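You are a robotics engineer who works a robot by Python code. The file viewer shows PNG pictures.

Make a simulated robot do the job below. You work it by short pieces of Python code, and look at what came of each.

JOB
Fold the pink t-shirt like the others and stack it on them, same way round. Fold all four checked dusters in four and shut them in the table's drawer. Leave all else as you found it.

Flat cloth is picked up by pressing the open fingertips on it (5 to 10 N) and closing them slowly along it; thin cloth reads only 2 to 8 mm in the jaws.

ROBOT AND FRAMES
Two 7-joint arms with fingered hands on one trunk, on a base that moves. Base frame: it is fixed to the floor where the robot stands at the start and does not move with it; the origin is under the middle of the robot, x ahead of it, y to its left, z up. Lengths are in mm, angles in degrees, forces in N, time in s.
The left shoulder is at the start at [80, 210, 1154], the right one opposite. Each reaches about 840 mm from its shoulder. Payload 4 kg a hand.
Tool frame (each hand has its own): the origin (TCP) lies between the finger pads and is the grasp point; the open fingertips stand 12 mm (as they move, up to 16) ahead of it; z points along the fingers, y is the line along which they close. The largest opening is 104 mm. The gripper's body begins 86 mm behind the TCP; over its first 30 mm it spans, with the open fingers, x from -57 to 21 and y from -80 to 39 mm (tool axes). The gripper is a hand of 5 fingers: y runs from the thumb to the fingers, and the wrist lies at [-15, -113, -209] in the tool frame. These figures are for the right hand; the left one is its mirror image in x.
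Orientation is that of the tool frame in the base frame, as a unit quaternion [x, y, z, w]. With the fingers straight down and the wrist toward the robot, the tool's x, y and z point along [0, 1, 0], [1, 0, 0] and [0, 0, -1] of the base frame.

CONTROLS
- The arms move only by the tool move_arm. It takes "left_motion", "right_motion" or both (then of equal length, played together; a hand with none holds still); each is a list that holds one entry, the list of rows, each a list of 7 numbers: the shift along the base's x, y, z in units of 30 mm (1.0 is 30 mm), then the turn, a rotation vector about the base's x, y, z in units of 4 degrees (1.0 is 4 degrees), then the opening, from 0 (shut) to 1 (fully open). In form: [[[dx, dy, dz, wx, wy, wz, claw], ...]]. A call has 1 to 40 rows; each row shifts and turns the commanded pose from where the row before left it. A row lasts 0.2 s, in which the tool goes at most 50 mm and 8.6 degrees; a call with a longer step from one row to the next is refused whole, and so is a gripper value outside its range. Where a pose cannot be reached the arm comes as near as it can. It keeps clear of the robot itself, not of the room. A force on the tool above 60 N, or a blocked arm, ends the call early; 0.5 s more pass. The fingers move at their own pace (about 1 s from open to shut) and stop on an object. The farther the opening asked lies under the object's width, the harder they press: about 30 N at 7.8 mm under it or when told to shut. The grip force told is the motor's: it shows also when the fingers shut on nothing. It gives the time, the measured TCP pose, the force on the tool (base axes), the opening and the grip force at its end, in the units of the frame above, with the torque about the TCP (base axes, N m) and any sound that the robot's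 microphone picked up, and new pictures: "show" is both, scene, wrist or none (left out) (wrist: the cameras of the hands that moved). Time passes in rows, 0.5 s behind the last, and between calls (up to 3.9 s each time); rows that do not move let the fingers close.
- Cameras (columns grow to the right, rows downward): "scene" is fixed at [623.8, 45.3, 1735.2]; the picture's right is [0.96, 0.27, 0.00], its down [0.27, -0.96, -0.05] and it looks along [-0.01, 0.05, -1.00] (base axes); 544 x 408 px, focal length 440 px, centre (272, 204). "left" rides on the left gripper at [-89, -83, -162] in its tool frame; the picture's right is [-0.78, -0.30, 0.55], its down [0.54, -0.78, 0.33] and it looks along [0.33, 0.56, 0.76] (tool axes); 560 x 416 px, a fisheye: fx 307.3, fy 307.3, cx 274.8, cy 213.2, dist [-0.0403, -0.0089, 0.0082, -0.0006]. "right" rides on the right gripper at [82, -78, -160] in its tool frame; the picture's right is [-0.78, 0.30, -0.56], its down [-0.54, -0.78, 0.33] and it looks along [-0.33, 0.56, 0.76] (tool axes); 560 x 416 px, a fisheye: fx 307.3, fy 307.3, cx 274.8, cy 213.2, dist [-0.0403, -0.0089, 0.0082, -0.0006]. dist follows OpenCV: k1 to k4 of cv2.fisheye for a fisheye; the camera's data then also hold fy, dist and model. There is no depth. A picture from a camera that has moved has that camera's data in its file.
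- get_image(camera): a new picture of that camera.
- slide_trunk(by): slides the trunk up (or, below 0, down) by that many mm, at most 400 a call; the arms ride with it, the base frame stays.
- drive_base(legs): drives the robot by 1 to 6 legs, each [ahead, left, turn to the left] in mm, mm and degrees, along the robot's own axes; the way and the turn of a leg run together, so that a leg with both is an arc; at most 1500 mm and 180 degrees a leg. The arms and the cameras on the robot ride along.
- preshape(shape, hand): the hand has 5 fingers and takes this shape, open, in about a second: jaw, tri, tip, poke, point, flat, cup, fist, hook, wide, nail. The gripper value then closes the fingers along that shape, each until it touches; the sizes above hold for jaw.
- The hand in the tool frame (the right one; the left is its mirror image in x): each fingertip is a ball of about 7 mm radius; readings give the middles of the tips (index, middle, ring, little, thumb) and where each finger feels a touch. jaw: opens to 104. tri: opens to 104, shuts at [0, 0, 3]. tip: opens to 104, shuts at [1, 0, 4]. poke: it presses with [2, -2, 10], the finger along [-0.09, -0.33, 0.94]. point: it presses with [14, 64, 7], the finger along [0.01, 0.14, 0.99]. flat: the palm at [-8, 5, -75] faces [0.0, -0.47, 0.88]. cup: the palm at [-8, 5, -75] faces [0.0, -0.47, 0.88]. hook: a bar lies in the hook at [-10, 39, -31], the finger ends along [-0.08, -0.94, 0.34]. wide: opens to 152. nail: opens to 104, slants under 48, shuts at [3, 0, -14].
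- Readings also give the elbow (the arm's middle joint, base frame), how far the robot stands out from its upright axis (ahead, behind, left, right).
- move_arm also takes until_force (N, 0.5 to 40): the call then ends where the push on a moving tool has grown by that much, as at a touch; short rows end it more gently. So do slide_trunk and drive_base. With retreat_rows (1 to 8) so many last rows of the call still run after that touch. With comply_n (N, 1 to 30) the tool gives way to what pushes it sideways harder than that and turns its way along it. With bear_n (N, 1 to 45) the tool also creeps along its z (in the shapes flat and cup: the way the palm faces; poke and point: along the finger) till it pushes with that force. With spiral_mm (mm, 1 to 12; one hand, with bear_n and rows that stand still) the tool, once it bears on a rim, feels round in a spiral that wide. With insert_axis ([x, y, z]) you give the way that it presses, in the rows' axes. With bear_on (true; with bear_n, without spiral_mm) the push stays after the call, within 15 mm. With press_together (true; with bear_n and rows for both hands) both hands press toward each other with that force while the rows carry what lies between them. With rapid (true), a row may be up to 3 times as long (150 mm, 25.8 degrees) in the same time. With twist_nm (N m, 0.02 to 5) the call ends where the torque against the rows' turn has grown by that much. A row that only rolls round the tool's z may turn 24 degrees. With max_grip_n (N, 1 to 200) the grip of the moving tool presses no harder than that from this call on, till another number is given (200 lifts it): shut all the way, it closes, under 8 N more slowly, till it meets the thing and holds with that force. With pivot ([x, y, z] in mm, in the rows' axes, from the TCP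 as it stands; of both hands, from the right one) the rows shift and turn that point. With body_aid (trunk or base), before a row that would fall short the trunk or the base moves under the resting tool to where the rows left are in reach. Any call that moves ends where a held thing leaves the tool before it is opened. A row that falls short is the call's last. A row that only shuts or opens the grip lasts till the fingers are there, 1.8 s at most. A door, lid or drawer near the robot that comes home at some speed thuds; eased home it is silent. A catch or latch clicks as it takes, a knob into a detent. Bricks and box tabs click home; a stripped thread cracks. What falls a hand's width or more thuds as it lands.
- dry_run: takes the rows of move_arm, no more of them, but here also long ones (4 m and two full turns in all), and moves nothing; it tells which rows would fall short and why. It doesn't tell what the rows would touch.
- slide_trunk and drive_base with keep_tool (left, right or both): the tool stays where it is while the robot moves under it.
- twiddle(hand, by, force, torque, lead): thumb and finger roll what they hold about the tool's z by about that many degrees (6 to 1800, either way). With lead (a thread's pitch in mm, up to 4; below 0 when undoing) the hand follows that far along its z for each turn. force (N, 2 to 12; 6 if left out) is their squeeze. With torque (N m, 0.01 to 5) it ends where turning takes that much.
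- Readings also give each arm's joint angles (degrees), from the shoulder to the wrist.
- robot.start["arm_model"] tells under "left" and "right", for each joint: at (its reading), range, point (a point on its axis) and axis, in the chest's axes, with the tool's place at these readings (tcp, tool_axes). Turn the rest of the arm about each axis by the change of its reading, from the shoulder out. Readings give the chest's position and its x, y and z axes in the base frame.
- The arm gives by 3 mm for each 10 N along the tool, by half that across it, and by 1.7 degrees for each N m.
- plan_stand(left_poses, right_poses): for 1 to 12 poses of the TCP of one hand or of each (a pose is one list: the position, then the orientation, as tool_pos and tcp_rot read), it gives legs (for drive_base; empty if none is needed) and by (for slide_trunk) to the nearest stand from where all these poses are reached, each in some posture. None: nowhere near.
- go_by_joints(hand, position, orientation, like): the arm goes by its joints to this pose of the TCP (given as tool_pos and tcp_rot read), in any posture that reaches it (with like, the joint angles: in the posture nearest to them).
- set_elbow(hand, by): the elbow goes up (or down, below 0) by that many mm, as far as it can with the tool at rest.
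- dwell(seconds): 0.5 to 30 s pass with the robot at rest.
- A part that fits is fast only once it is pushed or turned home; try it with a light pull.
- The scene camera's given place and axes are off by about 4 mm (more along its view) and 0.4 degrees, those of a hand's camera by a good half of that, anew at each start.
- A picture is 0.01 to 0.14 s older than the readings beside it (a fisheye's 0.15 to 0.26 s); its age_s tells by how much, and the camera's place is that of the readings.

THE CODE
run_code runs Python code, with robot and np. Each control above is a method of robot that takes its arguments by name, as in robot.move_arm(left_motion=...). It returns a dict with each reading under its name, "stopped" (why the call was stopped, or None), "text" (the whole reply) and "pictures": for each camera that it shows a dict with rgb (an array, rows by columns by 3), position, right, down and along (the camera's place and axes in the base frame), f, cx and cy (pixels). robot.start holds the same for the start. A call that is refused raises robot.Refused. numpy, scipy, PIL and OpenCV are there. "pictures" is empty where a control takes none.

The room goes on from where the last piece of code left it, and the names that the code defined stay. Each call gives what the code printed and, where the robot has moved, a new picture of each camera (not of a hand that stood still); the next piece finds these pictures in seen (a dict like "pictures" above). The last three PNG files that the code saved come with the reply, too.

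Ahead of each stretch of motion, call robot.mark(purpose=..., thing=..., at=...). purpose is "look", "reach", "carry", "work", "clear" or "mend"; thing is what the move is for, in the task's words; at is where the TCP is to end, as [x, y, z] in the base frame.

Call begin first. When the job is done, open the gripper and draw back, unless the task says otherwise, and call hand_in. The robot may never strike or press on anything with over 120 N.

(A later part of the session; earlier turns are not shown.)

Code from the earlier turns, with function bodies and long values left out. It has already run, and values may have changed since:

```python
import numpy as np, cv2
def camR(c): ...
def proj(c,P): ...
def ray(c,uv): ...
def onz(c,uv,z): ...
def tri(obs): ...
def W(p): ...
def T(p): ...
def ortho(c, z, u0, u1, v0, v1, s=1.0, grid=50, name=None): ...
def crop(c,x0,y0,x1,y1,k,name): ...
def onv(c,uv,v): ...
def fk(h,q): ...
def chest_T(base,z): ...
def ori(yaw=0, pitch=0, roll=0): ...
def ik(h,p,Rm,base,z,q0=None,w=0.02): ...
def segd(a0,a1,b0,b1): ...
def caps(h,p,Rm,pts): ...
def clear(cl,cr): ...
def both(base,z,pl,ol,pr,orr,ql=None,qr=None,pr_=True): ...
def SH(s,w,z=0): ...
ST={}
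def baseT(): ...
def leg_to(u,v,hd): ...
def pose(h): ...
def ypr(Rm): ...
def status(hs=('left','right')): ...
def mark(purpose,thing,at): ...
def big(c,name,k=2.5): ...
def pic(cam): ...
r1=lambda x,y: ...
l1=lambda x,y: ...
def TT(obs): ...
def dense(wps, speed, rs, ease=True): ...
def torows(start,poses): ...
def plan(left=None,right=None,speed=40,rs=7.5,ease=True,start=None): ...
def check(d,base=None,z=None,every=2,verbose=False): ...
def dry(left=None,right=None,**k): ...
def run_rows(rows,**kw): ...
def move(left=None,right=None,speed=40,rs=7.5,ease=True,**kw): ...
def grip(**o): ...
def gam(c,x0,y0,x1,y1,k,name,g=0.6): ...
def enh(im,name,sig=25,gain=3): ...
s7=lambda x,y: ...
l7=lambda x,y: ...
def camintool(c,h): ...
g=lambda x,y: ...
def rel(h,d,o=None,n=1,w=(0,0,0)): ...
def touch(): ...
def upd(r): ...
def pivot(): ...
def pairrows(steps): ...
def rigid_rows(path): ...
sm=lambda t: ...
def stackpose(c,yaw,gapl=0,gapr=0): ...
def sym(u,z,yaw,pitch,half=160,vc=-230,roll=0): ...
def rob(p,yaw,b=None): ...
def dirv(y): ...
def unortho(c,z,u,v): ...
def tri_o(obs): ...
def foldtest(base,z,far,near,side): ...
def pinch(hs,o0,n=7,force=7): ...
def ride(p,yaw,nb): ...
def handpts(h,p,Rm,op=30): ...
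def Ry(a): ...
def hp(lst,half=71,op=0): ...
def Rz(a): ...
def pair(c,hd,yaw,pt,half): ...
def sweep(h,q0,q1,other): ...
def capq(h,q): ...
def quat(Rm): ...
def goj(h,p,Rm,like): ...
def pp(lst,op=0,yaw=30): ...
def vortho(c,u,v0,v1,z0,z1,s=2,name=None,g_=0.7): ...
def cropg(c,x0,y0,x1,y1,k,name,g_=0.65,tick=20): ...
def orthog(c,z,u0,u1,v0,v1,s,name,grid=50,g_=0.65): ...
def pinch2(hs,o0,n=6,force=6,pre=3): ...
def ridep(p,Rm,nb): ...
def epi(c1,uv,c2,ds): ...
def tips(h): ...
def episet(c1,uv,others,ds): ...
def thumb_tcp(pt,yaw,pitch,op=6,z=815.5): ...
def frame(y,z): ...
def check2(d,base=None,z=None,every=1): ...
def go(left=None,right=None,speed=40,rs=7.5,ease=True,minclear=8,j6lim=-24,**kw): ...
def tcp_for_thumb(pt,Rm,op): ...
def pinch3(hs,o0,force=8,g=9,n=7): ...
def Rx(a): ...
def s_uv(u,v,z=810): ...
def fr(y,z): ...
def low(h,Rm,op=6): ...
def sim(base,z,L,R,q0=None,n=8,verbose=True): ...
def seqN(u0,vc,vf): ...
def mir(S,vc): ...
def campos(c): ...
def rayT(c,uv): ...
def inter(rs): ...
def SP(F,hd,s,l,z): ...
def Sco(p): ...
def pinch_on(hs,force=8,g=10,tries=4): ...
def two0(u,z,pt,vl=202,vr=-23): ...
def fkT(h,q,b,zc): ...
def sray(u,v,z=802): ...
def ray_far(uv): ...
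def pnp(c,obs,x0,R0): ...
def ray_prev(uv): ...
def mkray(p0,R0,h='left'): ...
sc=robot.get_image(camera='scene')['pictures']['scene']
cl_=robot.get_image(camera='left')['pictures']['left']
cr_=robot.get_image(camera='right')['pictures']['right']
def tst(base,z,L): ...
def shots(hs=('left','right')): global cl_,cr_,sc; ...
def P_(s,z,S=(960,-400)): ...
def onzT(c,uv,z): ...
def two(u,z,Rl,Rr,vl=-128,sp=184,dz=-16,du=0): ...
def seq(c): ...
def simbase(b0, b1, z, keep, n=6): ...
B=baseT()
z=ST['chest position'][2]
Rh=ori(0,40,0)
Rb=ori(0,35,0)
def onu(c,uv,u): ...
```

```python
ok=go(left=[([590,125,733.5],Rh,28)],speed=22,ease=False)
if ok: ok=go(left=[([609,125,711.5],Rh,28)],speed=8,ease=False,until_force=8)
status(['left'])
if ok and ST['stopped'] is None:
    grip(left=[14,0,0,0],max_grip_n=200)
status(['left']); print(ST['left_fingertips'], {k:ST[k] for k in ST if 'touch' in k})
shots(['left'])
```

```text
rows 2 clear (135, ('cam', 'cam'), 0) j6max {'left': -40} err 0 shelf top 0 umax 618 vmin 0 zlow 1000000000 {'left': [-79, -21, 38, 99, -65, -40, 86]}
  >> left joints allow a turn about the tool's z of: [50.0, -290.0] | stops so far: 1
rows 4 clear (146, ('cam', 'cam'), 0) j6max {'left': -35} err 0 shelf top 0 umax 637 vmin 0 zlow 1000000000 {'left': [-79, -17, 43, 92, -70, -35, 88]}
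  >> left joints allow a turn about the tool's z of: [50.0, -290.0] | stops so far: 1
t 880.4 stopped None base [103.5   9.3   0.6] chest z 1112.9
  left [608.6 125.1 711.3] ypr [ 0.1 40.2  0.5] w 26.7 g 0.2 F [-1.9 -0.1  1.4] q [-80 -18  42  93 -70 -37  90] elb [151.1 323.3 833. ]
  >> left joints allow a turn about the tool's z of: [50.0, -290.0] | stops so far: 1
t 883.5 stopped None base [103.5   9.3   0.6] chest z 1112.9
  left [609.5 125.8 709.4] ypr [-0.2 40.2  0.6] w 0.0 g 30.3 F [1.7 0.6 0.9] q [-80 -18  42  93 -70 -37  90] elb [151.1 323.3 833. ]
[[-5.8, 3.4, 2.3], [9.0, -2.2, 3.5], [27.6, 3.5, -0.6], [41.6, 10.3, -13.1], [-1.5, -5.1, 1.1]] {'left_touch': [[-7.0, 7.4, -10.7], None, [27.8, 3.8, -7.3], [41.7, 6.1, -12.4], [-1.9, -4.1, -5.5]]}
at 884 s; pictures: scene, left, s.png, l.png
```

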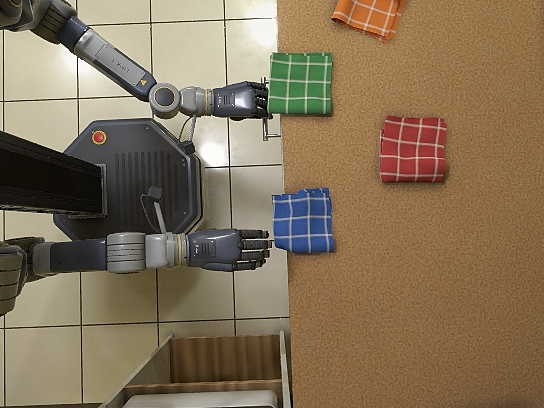

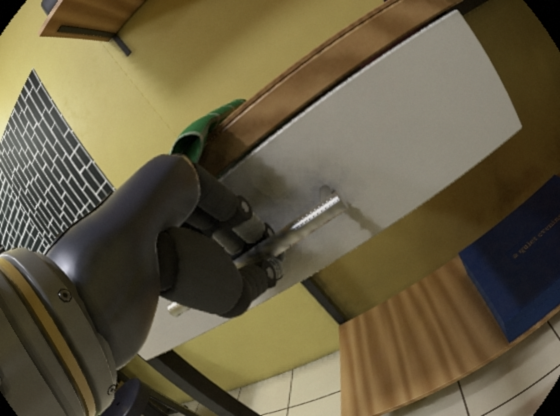

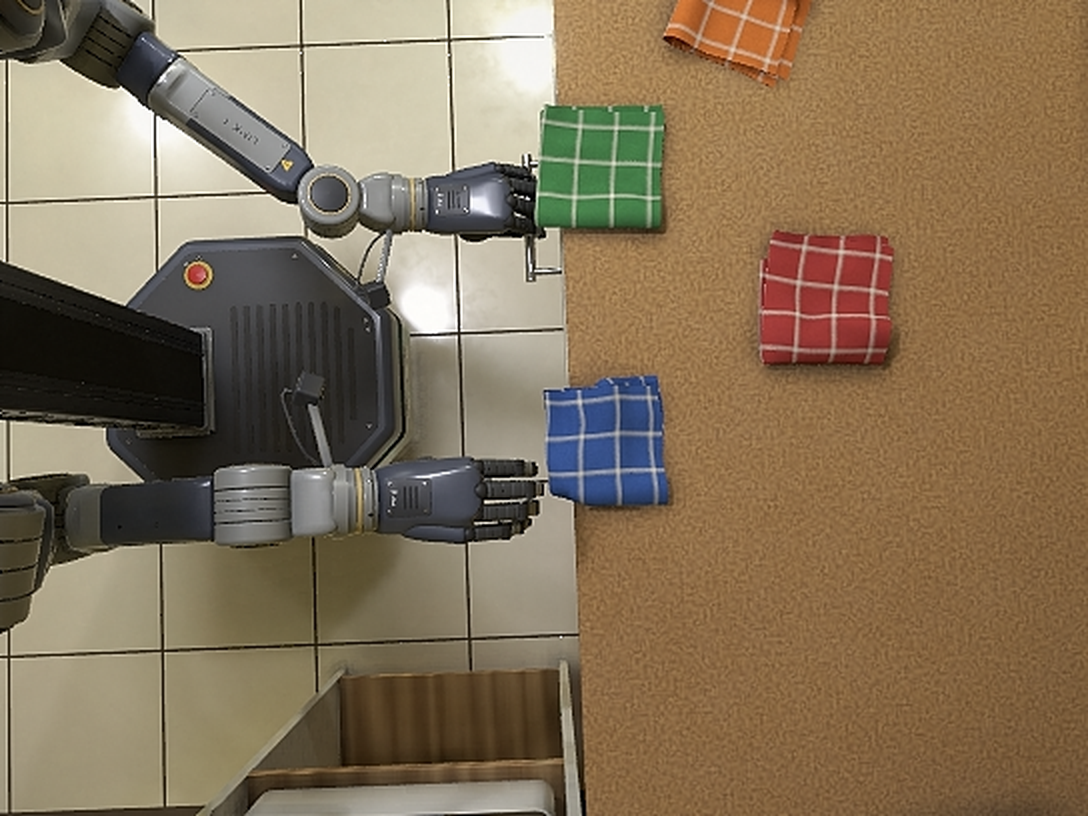

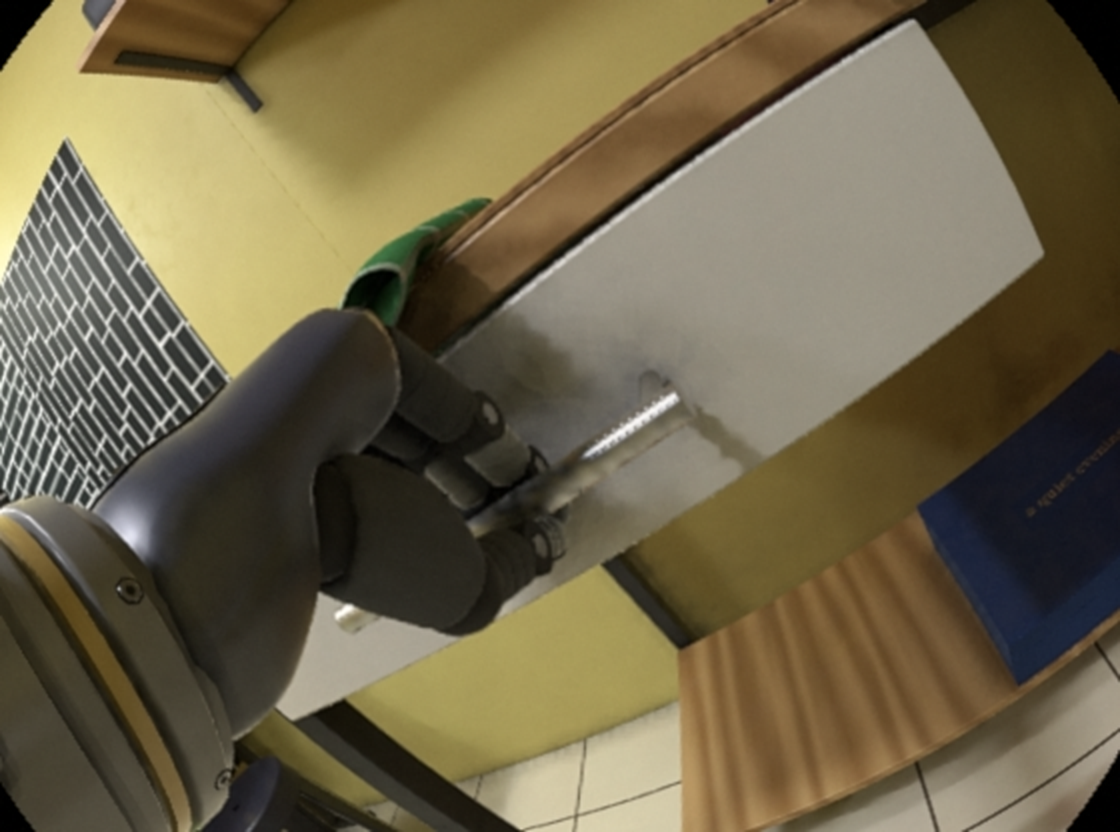

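```python
mark('work','drawer: pull open',[390,125,710])
rows=rel('left',[-220,0,0],0,22)
print(robot.dry_run(left_motion=[rel('left',[-330,0,0],0,22)])['text'][:300])
r=upd(robot.move_arm(left_motion=[rows],until_force=22,comply_n=6))
print(r['text'][-400:]); status(['left']); shots(['left'])
```

```text
every row is in reach
left fingertips at the last pose, as now bent (base frame): [[233.0, 199.0, 711.0], [225.0, 212.0, 708.0], [222.0, 230.0, 714.0], [214.0, 243.0, 728.0], [225.0, 202.0, 707.0]]
14.7, 129.2, -8.3, -42.6, 3.8]
right_elbow: [146.0, -153.0, 828.0]
left joints allow a turn about the tool's z of: [80.0, -120.0]
trunk travel left (down, up): [-488.0, 352.0]
robot x, y, heading: [95.7, 40.5, 18.4]
stands out: [500.0, 270.0, 480.0, 280.0]
chest position: [99.8, 40.8, 1112.9]
chest axes: [[0.9492, 0.3147, -0.0014], [-0.3147, 0.9492, -0.0007], [0.0011, 0.0011, 1.0]]
stops so far: 1
t 892.8 stopped None base [103.5   9.3   0.6] chest z 1112.9
  left [390.3 125.  709.5] ypr [-0.9 40.   0.4] w 0.0 g 29.9 F [ 5.5  1.6 -0.2] q [-73 -41  -9 107 -88 -76 111] elb [121.2 420.1 899. ]
at 893 s; pictures: scene, left, s.png, l.png
```

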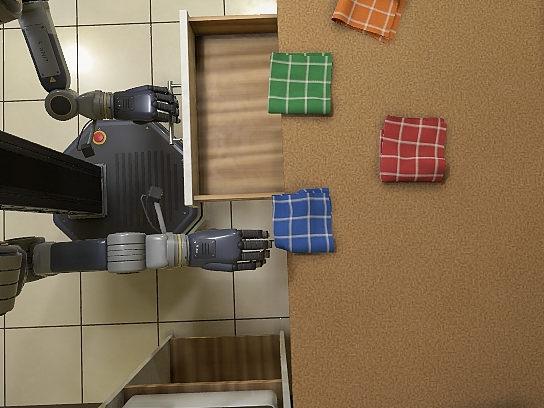

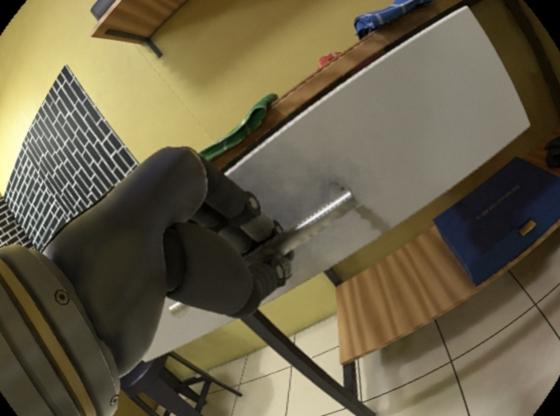

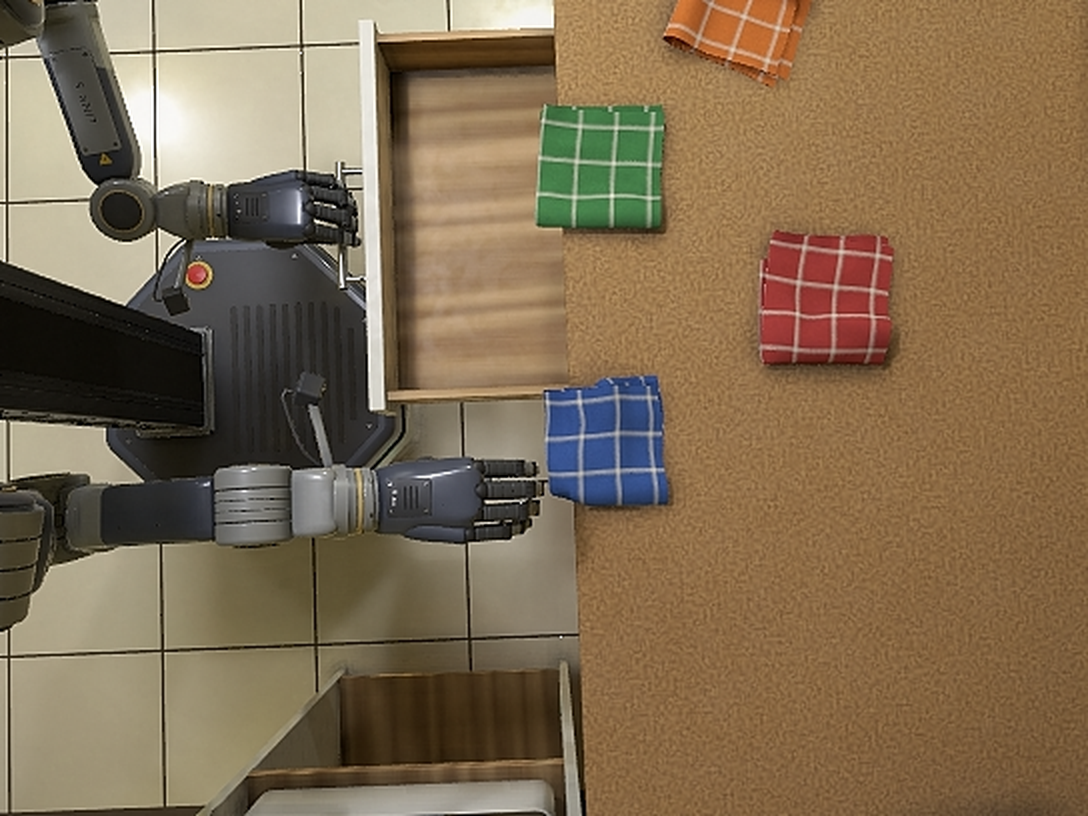

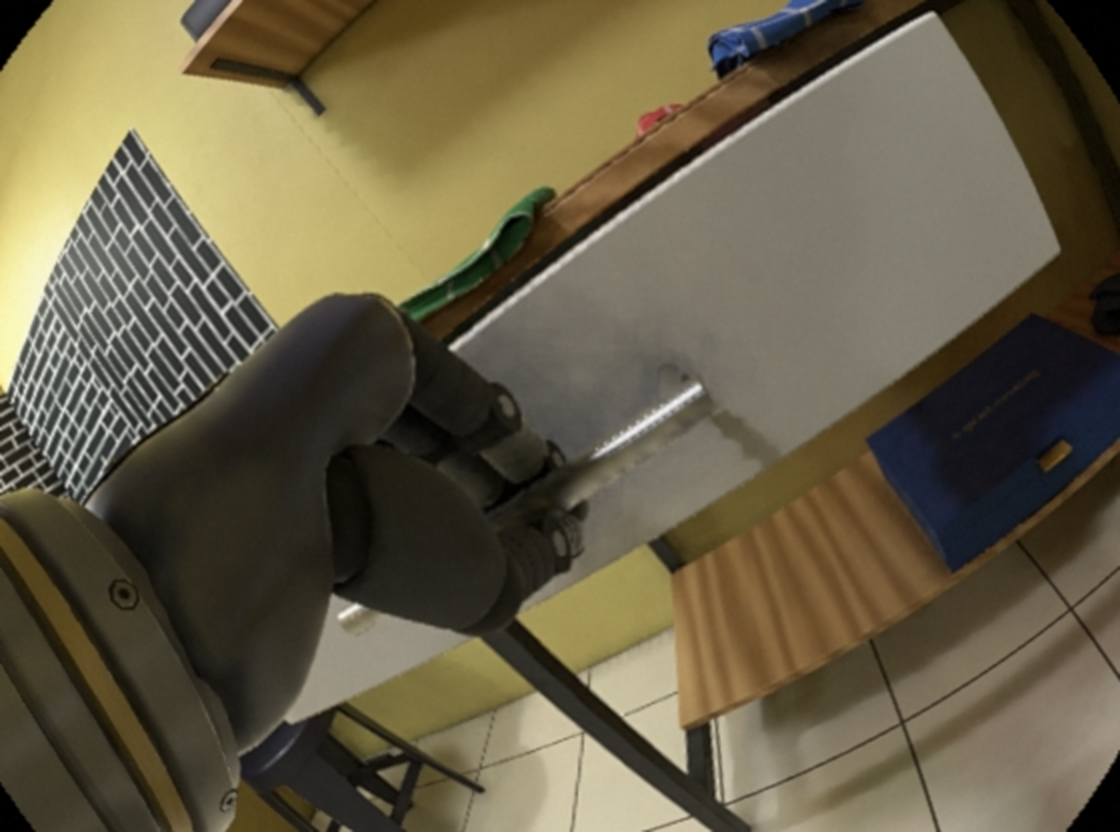

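```python
mark('work','drawer: pull open',[265,125,710])
r=upd(robot.move_arm(left_motion=[rel('left',[-125,0,0],0,25)],until_force=8,comply_n=6))
print(r['stopped']); status(['left']); shots(['right'])
```

```text
stopped in row 24 (left hand): the force on the tool changed by as much as was asked; the commanded pose now lies on the row's line, as far along as the tool got
t 898.0 stopped stopped in row 24 (left hand): the force on the tool changed by as much as was asked; the commanded pose now lies on the row's line, as far along as the tool got base [103.5   9.3   0.7] chest z 1113.0
  left [281.5 124.8 709. ] ypr [-1.2 40.6 -0.1] w 0.0 g 30.1 F [1.3 1.2 0.3] q [-68 -42 -32 101 -97 -95 116] elb [111.7 419.9 902. ]
at 898 s; pictures: scene, left, s.png, r.png
```

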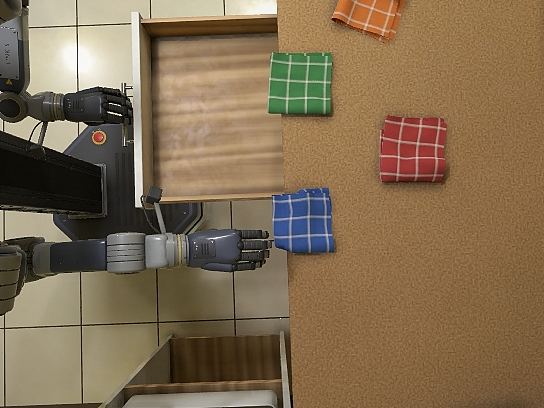

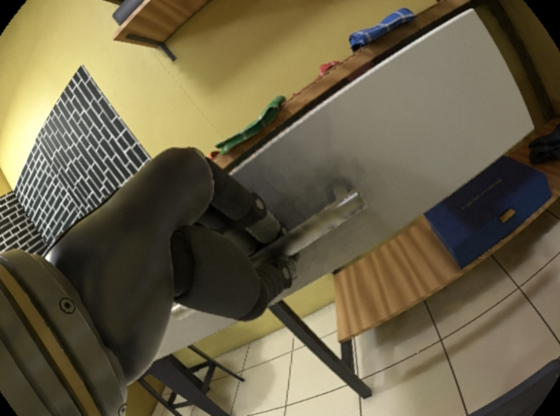

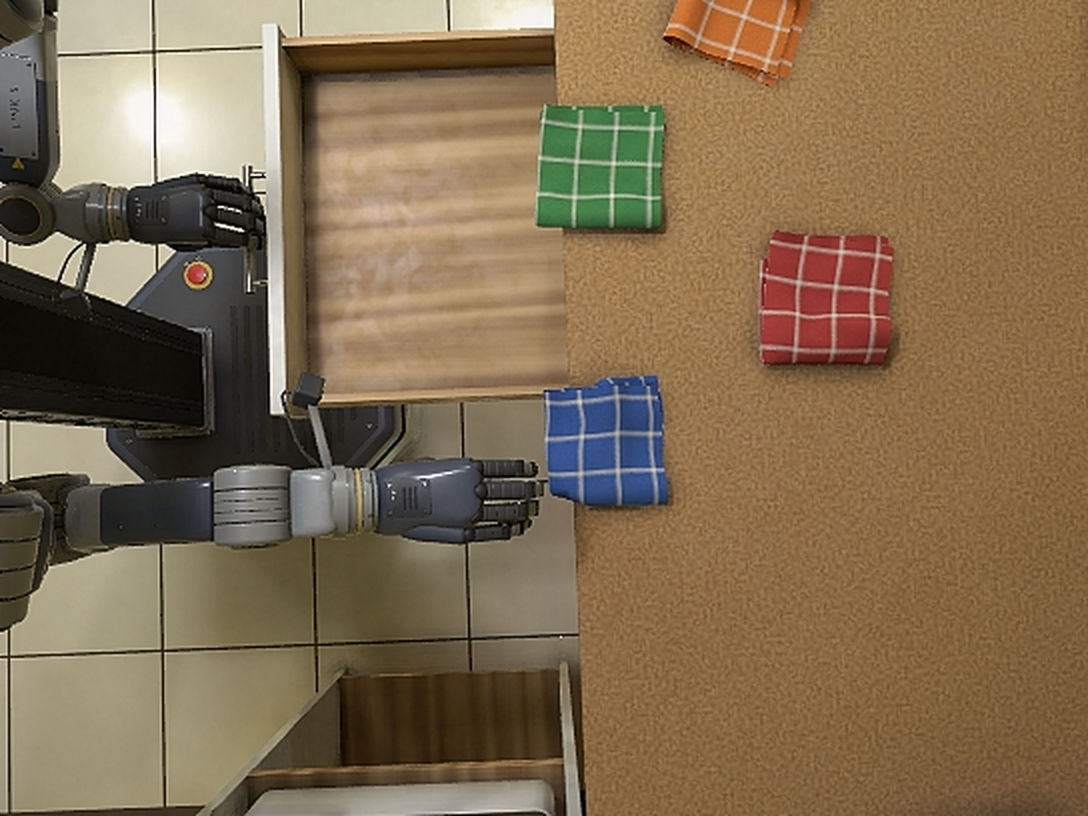

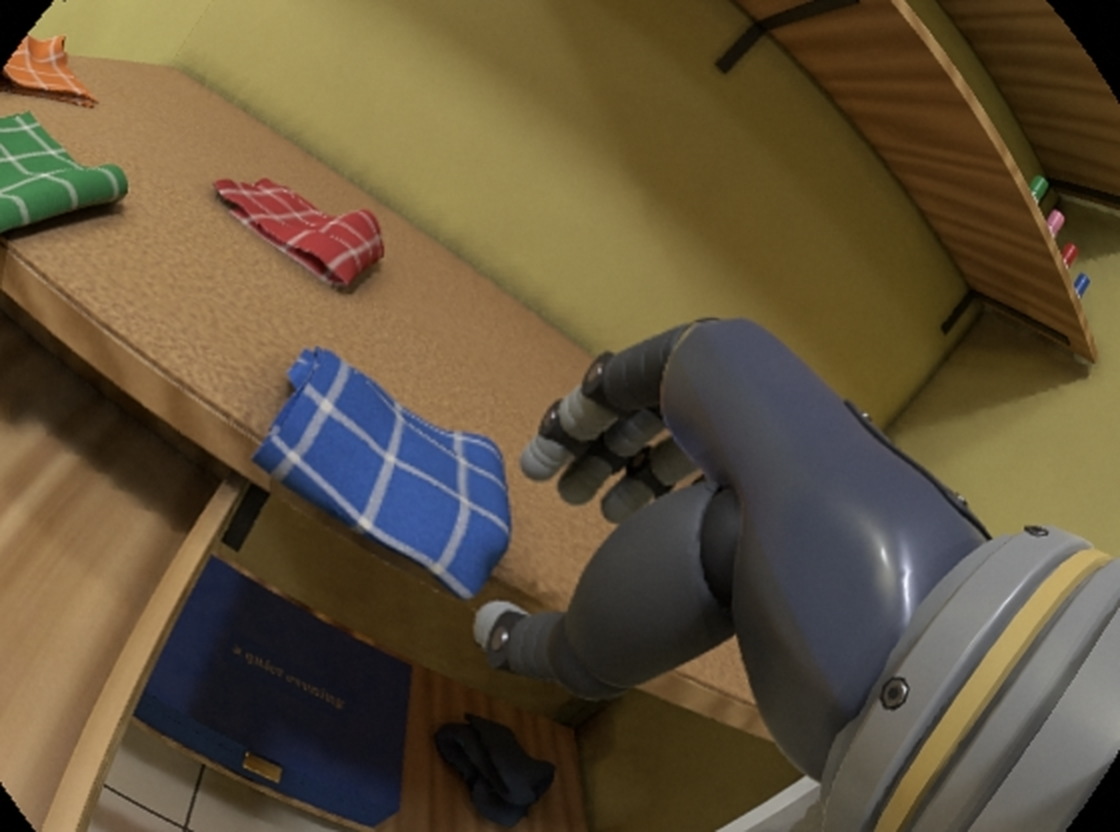

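```python
cropg(sc,120,0,300,220,5,'a.png')
for nm,uv in {'front top L outer':(131.5,12.5),'front top L inner':(139.5,12.5),'front top R outer':(135.5,207),'front top R inner':(143,207),'side L inner top near':(141,23.5),'side L inner top far':(276,19),'side L outer':(276,14.5),'side R inner top far':(272,193.5),'side R outer':(272,199.5)}.items():
    print(nm,onzT(sc,uv,768),onzT(sc,uv,758))
for nm,uv in {'floor L near':(151,38),'floor L far':(277,33),'floor R near':(154,190)}.items():
    print(nm,[onzT(sc,uv,z) for z in (670,680,690)])
```

```text
front top L outer [309.2 348.5 768. ] [306.1 353.6 758. ]
front top L inner [327.3 347.8 768. ] [324.4 352.9 758. ]
front top R outer [309.  -91.2 768. ] [305.9 -90.6 758. ]
front top R inner [325.5 -91.8 768. ] [322.6 -91.2 758. ]
side L inner top near [330.1 322.3 768. ] [327.2 327.1 758. ]
side L inner top far [634.5 321.2 768. ] [634.8 326.  758. ]
side L outer [634.9 331.6 768. ] [635.2 336.5 758. ]
side R inner top far [610.6 -72.7 768. ] [610.6 -71.9 758. ]
side R outer [610.1 -85.9 768. ] [610.1 -85.3 758. ]
floor L near [array([325.9, 332.1, 670. ]), array([328.6, 327.6, 680. ]), array([331.2, 323.1, 690. ])]
floor L far [array([638.3, 333.1, 670. ]), array([638. , 328.6, 680. ]), array([637.7, 324. , 690. ])]
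floor R near [array([324.5, -45.8, 670. ]), array([327.2, -46.7, 680. ]), array([329.8, -47.7, 690. ])]
at 898 s; pictures: a.png
```

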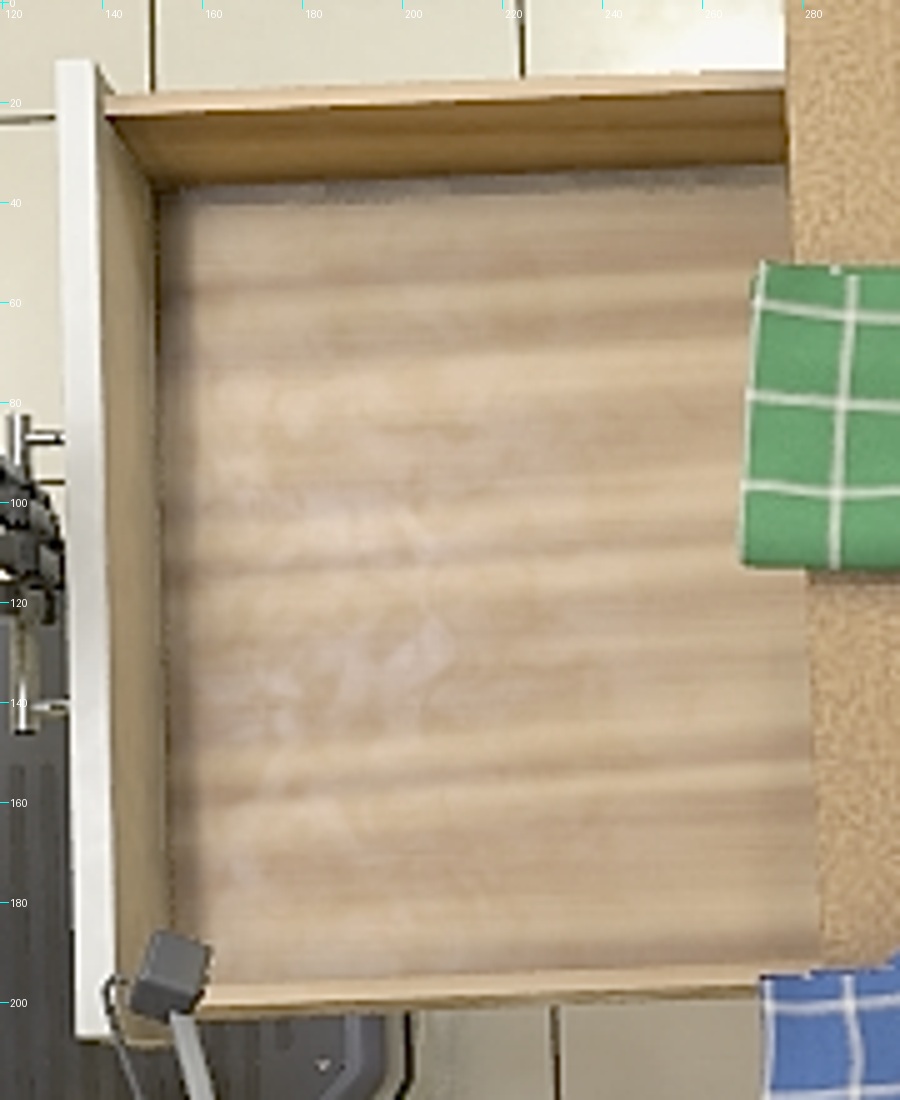

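```python
def byth(th,Rm,op): return (np.array(th,float)-Rm@np.array([0,-(op/2+7.5),3.]),Rm,op)
Rg=ori(-4,40,0); Rb=ori(0,43,0)
p0,R0=pose('left')
mark('clear','drawer handle',[255,125,742])
grip(left=[14,28,28])
ok=go(left=[(p0+[-26,0,31],R0,28)],speed=18,ease=False)
gp=byth([586,160,792],Rg,60); bp=byth([586,-165,792],Rb,70)
print(gp[0],bp[0])
mark('reach','green and blue dusters',gp[0])
pr=pose('right')
if ok: ok=go(left=[([262,132,815],ori(-1,38,0),34),([340,145,850],ori(-2,38,0),44),([520,157,850],Rg,56),gp],
             right=[(pr[0],pr[1],44),(pr[0],pr[1],44),([580,-165,852],ori(0,39,0),60),bp],speed=45,j6lim=-22)
status(); shots()
```

```text
>> left joints allow a turn about the tool's z of: [90.0, -10.0] | stops so far: 1
rows 3 clear (150, ('cam', 'up'), 2) j6max {'left': -96} err 0 shelf top 0 umax 300 vmin 0 zlow 1000000000 {'left': [-67, -44, -38, 106, -100, -99, 112]}
  >> left joints allow a turn about the tool's z of: [90.0, 0.0] | stops so far: 1
[612.7 158.1 818.4] [ 615.  -165.   823.2]
rows 12 clear (121, ('cam', 'cam'), 10) j6max {'left': -44, 'right': -21} err 0 shelf top 0 umax 643 vmin -262 zlow 1000000000 {'left': [-100, -38, 60, 113, -37, -44, 75], 'right': [12, -13, -14, 113, -8, -21, 5]}
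NOT RUN (check)
t 902.1 stopped None base [103.5   9.3   0.6] chest z 1112.1
  left [257.  124.4 739.2] ypr [-1.2 40.6 -0.1] w 27.2 g 0.0 F [-2.8  0.1 -0.1] q [ -65  -45  -39  105 -102  -98  113] elb [ 99.7 424.9 910. ]
  right [ 569.9 -164.4  865.4] ypr [ 0.  35.1 -0.2] w 42.6 g 0.0 F [-0.5  0.9  0.5] q [ 10 -15 -15 129  -8 -43   4] elb [  92.2 -190.3  827. ]
at 902 s; pictures: scene, left, s.png, l.png, r.png
```

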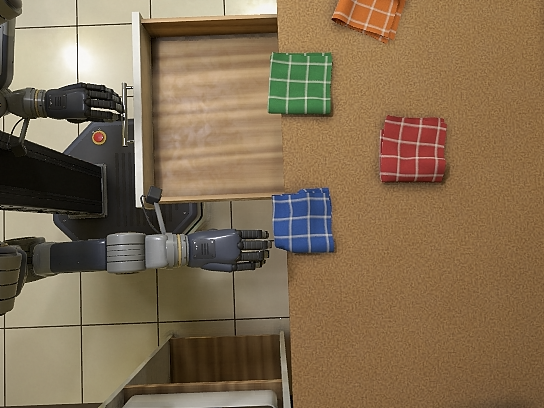

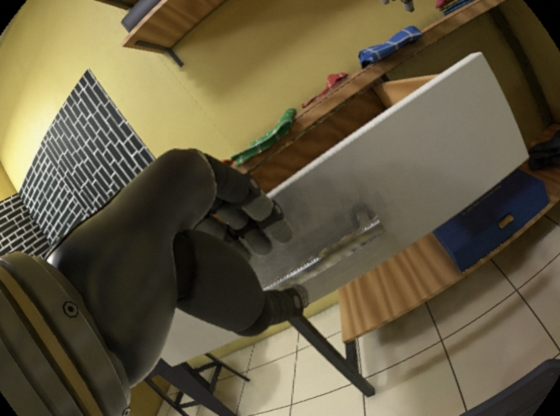

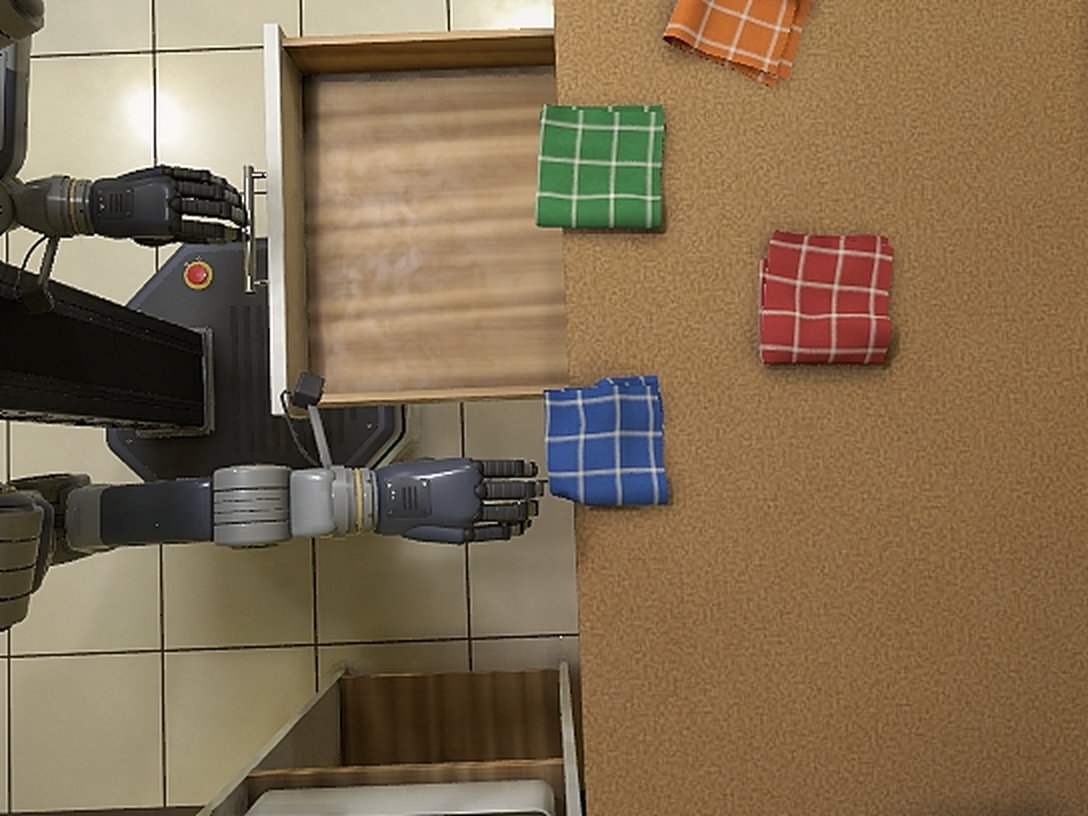

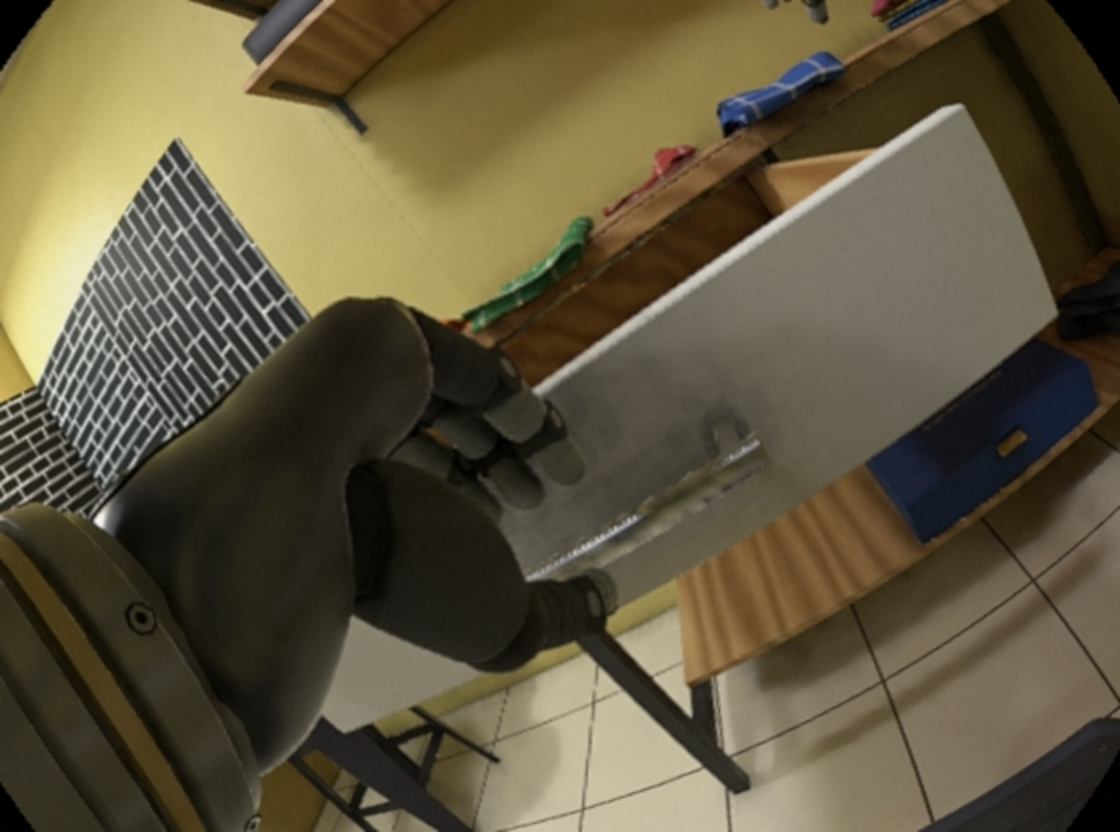

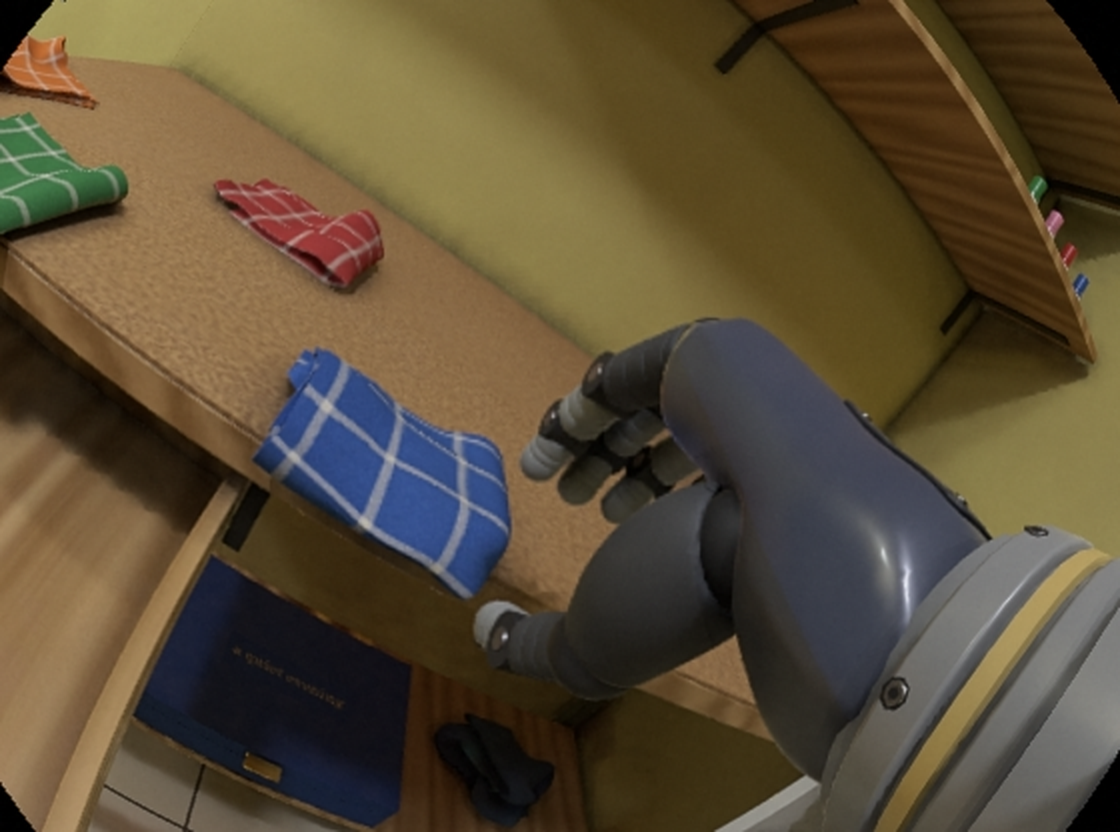

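```python
print(onu(cl_,(482,55),312),onu(cl_,(529,157),312),onu(cl_,(169,366),312))
p,Rm=pose('left')
cp=T(np.array(cl_['position'])); print('cam in tool',Rm.T@(cp-p), [np.round(Rm.T@T(np.array(cl_[k])),3) for k in ('right','down','along')])
print({k:cl_[k] for k in cl_ if k not in ('rgb',)})
print(ST['left_fingertips'])
for uv,tip in (((284,233),0),((300,297),4)):
    o,d=rayT(cl_,uv); t=p+Rm@np.array(ST['left_fingertips'][tip]); e=(t-o)-d*np.dot(t-o,d); print(tip,np.round(Rm.T@e,1))
print(robot.dwell.__doc__)
```

```text
[312.  -86.3 763.5] [312.  -87.4 666.3] [312.  360.6 670.4]
cam in tool [ -77.1  -78.8 -155.2] [array([-0.8, -0.3,  0.6]), array([ 0.5, -0.8,  0.3]), array([0.3, 0.6, 0.8])]
{'position': array([ 74.4,  77.4, 805.8]), 'right': array([ 0.4, -0.7, -0.6]), 'down': array([-0.5,  0.4, -0.8]), 'along': array([ 0.8,  0.6, -0.2]), 'f': 307.3, 'cx': 274.8, 'cy': 213.2, 'fy': 307.3, 'dist': array([-0., -0.,  0., -0.]), 'model': 'fisheye', 'age_s': 0.224}
[[-6.1, 20.7, 4.3], [11.1, 21.8, 3.3], [27.1, 20.9, 0.0], [42.1, 24.5, -11.9], [0.7, -21.7, 3.4]]
0 [ 1.3  0.6 -1. ]
4 [ 2.8  2.2 -2.1]
None
at 902 s; pictures: none, as the robot has not moved
```

```python
B=baseT(); z=ST['chest position'][2]
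for yw,pt,rl in [(0,38,0),(-12,40,0),(15,40,0),(-20,42,0),(25,42,0)]:
    Rb=ori(yw,pt,rl)
    L=[pose('left'),([340,145,850],Rg),gp[:2],byth([632,160,810],Rg,0)[:2],([590,200,915],Rg),([585,235,810],ori(0,30,0)),([500,235,702],ori(0,17,0))]
    R=[pose('right'),pose('right'),byth([611,-165,783],Rb,68)[:2],byth([632,-165,810],Rb,0)[:2],([590,-120,915],ori(0,35,0)),([585,15,810],ori(0,30,0)),([500,15,702],ori(0,17,0))]
    print(yw,pt,rl); sim(B,z,L,R)
```

```text
0 38 0
0 clr 149 ('cam', 'up') err [0, 0] top 0 um 598 [[-65, -45, -38, 106, -101, -97, 112], [10, -14, -15, 128, -8, -43, 4]]
1 clr 153 ('cam', 'up') err [0, 0] top 0 um 598 [[-76, -57, -23, 136, -97, -85, 98], [10, -14, -15, 128, -8, -43, 4]]
2 clr 125 ('cam', 'cam') err [0, 0] top 0 um 670 [[-102, -40, 60, 113, -38, -46, 77], [11, -5, -15, 109, -8, -29, 7]]
3 clr 123 ('cam', 'cam') err [0, 0] top 0 um 669 [[-107, -40, 66, 109, -35, -44, 76], [11, -6, -14, 110, -8, -30, 6]]
4 clr 119 ('cam', 'cam') err [0, 0] top 0 um 659 [[-99, -56, 70, 129, -15, -51, 69], [5, 2, -23, 129, -20, -61, 17]]
5 clr 6 ('cam', 'cam') err [0, 0] top 0 um 618 [[-93, -53, 60, 118, -18, -46, 72], [-11, 6, -36, 105, -46, -64, 52]]
6 clr 6 ('cam', 'cam') err [0, 0] top 0 um 602 [[-82, -52, 39, 115, -24, -44, 77], [-12, -7, -37, 102, -48, -63, 58]]
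-12 40 0
0 clr 149 ('cam', 'up') err [0, 0] top 0 um 598 [[-65, -45, -38, 106, -101, -97, 112], [10, -14, -15, 128, -8, -43, 4]]
1 clr 153 ('cam', 'up') err [0, 0] top 0 um 598 [[-76, -57, -23, 136, -97, -85, 98], [10, -14, -15, 128, -8, -43, 4]]
2 clr 105 ('cam', 'cam') err [0, 0] top 0 um 667 [[-102, -40, 60, 113, -38, -46, 77], [14, -5, -26, 107, -46, -35, 44]]
3 clr 93 ('cam', 'cam') err [0, 0] top 0 um 666 [[-107, -40, 66, 109, -35, -44, 76], [13, -5, -27, 108, -47, -36, 44]]
4 clr 96 ('cam', 'cam') err [0, 0] top 0 um 659 [[-99, -56, 70, 129, -15, -51, 69], [10, 2, -28, 129, -20, -61, 17]]
5 clr 6 ('cam', 'cam') err [0, 0] top 0 um 618 [[-93, -53, 60, 118, -18, -46, 72], [-6, 7, -41, 105, -46, -65, 52]]
6 clr 6 ('cam', 'cam') err [0, 0] top 0 um 602 [[-82, -52, 39, 115, -24, -44, 77], [-7, -7, -42, 102, -48, -62, 57]]
15 40 0
0 clr 149 ('cam', 'up') err [0, 0] top 0 um 598 [[-65, -45, -38, 106, -101, -97, 112], [10, -14, -15, 128, -8, -43, 4]]
1 clr 153 ('cam', 'up') err [0, 0] top 0 um 598 [[-76, -57, -23, 136, -97, -85, 98], [10, -14, -15, 128, -8, -43, 4]]
2 clr 156 ('cam', 'cam') err [0, 0] top 0 um 670 [[-102, -40, 60, 113, -38, -46, 77], [8, -4, -1, 106, 41, -33, -41]]
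3 clr 159 ('cam', 'cam') err [0, 0] top 0 um 669 [[-107, -40, 66, 109, -35, -44, 76], [9, -4, 0, 108, 42, -35, -42]]
4 clr 119 ('cam', 'cam') err [0, 0] top 0 um 660 [[-99, -56, 70, 129, -15, -51, 69], [-1, 2, -18, 129, -20, -61, 17]]
5 clr 6 ('cam', 'cam') err [0, 0] top 0 um 618 [[-93, -53, 60, 118, -18, -46, 72], [-16, 6, -31, 105, -47, -64, 51]]
6 clr 6 ('cam', 'cam') err [0, 0] top 0 um 602 [[-82, -52, 39, 115, -24, -44, 77], [-17, -6, -33, 102, -47, -63, 59]]
-20 42 0
0 clr 149 ('cam', 'up') err [0, 0] top 0 um 598 [[-65, -45, -38, 106, -101, -97, 112], [10, -14, -15, 128, -8, -43, 4]]
1 clr 153 ('cam', 'up') err [0, 0] top 0 um 598 [[-76, -57, -23, 136, -97, -85, 98], [10, -14, -15, 128, -8, -43, 4]]
2 clr 95 ('cam', 'cam') err [0, 0] top 0 um 663 [[-102, -40, 60, 113, -38, -46, 77], [13, -4, -31, 104, -63, -44, 61]]
3 clr 79 ('cam', 'cam') err [0, 0] top 0 um 664 [[-107, -40, 66, 109, -35, -44, 76], [12, -3, -32, 105, -63, -46, 61]]
4 clr 82 ('cam', 'cam') err [0, 0] top 0 um 659 [[-99, -56, 70, 129, -15, -51, 69], [12, 2, -30, 129, -20, -61, 17]]
5 clr 6 ('cam', 'cam') err [0, 0] top 0 um 618 [[-93, -53, 60, 118, -18, -46, 72], [-4, 7, -44, 105, -46, -65, 53]]
6 clr 6 ('cam', 'cam') err [0, 0] top 0 um 602 [[-82, -52, 39, 115, -24, -44, 77], [-5, -8, -44, 102, -48, -62, 57]]
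25 42 0
0 clr 149 ('cam', 'up') err [0, 0] top 0 um 598 [[-65, -45, -38, 106, -101, -97, 112], [10, -14, -15, 128, -8, -43, 4]]
1 clr 153 ('cam', 'up') err [0, 0] top 0 um 598 [[-76, -57, -23, 136, -97, -85, 98], [10, -14, -15, 128, -8, -43, 4]]
2 clr 174 ('cam', 'cam') err [0, 0] top 0 um 669 [[-102, -40, 60, 113, -38, -46, 77], [9, -1, 4, 103, 61, -44, -60]]
3 clr 188 ('cam', 'cam') err [0, 0] top 0 um 668 [[-107, -40, 66, 109, -35, -44, 76], [11, -1, 6, 103, 62, -47, -61]]
4 clr 119 ('cam', 'cam') err [0, 0] top 0 um 661 [[-99, -56, 70, 129, -15, -51, 69], [-3, 2, -16, 129, -20, -61, 17]]
5 clr 6 ('cam', 'cam') err [0, 0] top 0 um 618 [[-93, -53, 60, 118, -18, -46, 72], [-18, 6, -29, 105, -47, -64, 51]]
6 clr 6 ('cam', 'cam') err [0, 0] top 0 um 602 [[-82, -52, 39, 115, -24, -44, 77], [-20, -6, -31, 102, -47, -63, 59]]
at 902 s; pictures: none, as the robot has not moved
```

```python
Rb=ori(15,41,0); bp=byth([586,-172,792],Rb,70)
mark('reach','green and blue dusters',gp[0])
pr=pose('right')
ok=go(left=[([266,132,815],ori(-1,38,0),34),([340,145,850],ori(-2,38,0),44),([520,157,850],Rg,56),gp],
      right=[(pr[0],pr[1],44),(pr[0],pr[1],44),([585,-165,850],ori(10,38,0),60),bp],speed=45)
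status(); shots()
```

```text
rows 12 clear (151, ('cam', 'up'), 0) j6max {'left': -45, 'right': -34} err 0 shelf top 0 umax 645 vmin -288 zlow 1000000000 {'left': [-100, -38, 60, 113, -37, -45, 75], 'right': [6, -9, 4, 111, 45, -34, -44]}
  >> left joints allow a turn about the tool's z of: [40.0, -300.0] | right joints allow a turn about the tool's z of: [10.0, -300.0] | stops so far: 1
t 905.2 stopped None base [103.5   9.3   0.6] chest z 1112.2
  left [612.7 157.3 818.5] ypr [-4.  40.1 -0.1] w 60.3 g 0.1 F [-1.3 -1.2  0.4] q [-91 -31  58 114 -36 -39  65] elb [168.4 383.9 862. ]
  right [ 615.9 -164.8  822.1] ypr [14.6 41.1  0.1] w 69.6 g 0.1 F [-0.3 -0.9  0.4] q [  3 -10   6 112  45 -33 -43] elb [ 117.3 -197.3  820. ]
at 905 s; pictures: scene, right, left, s.png, l.png, r.png
```

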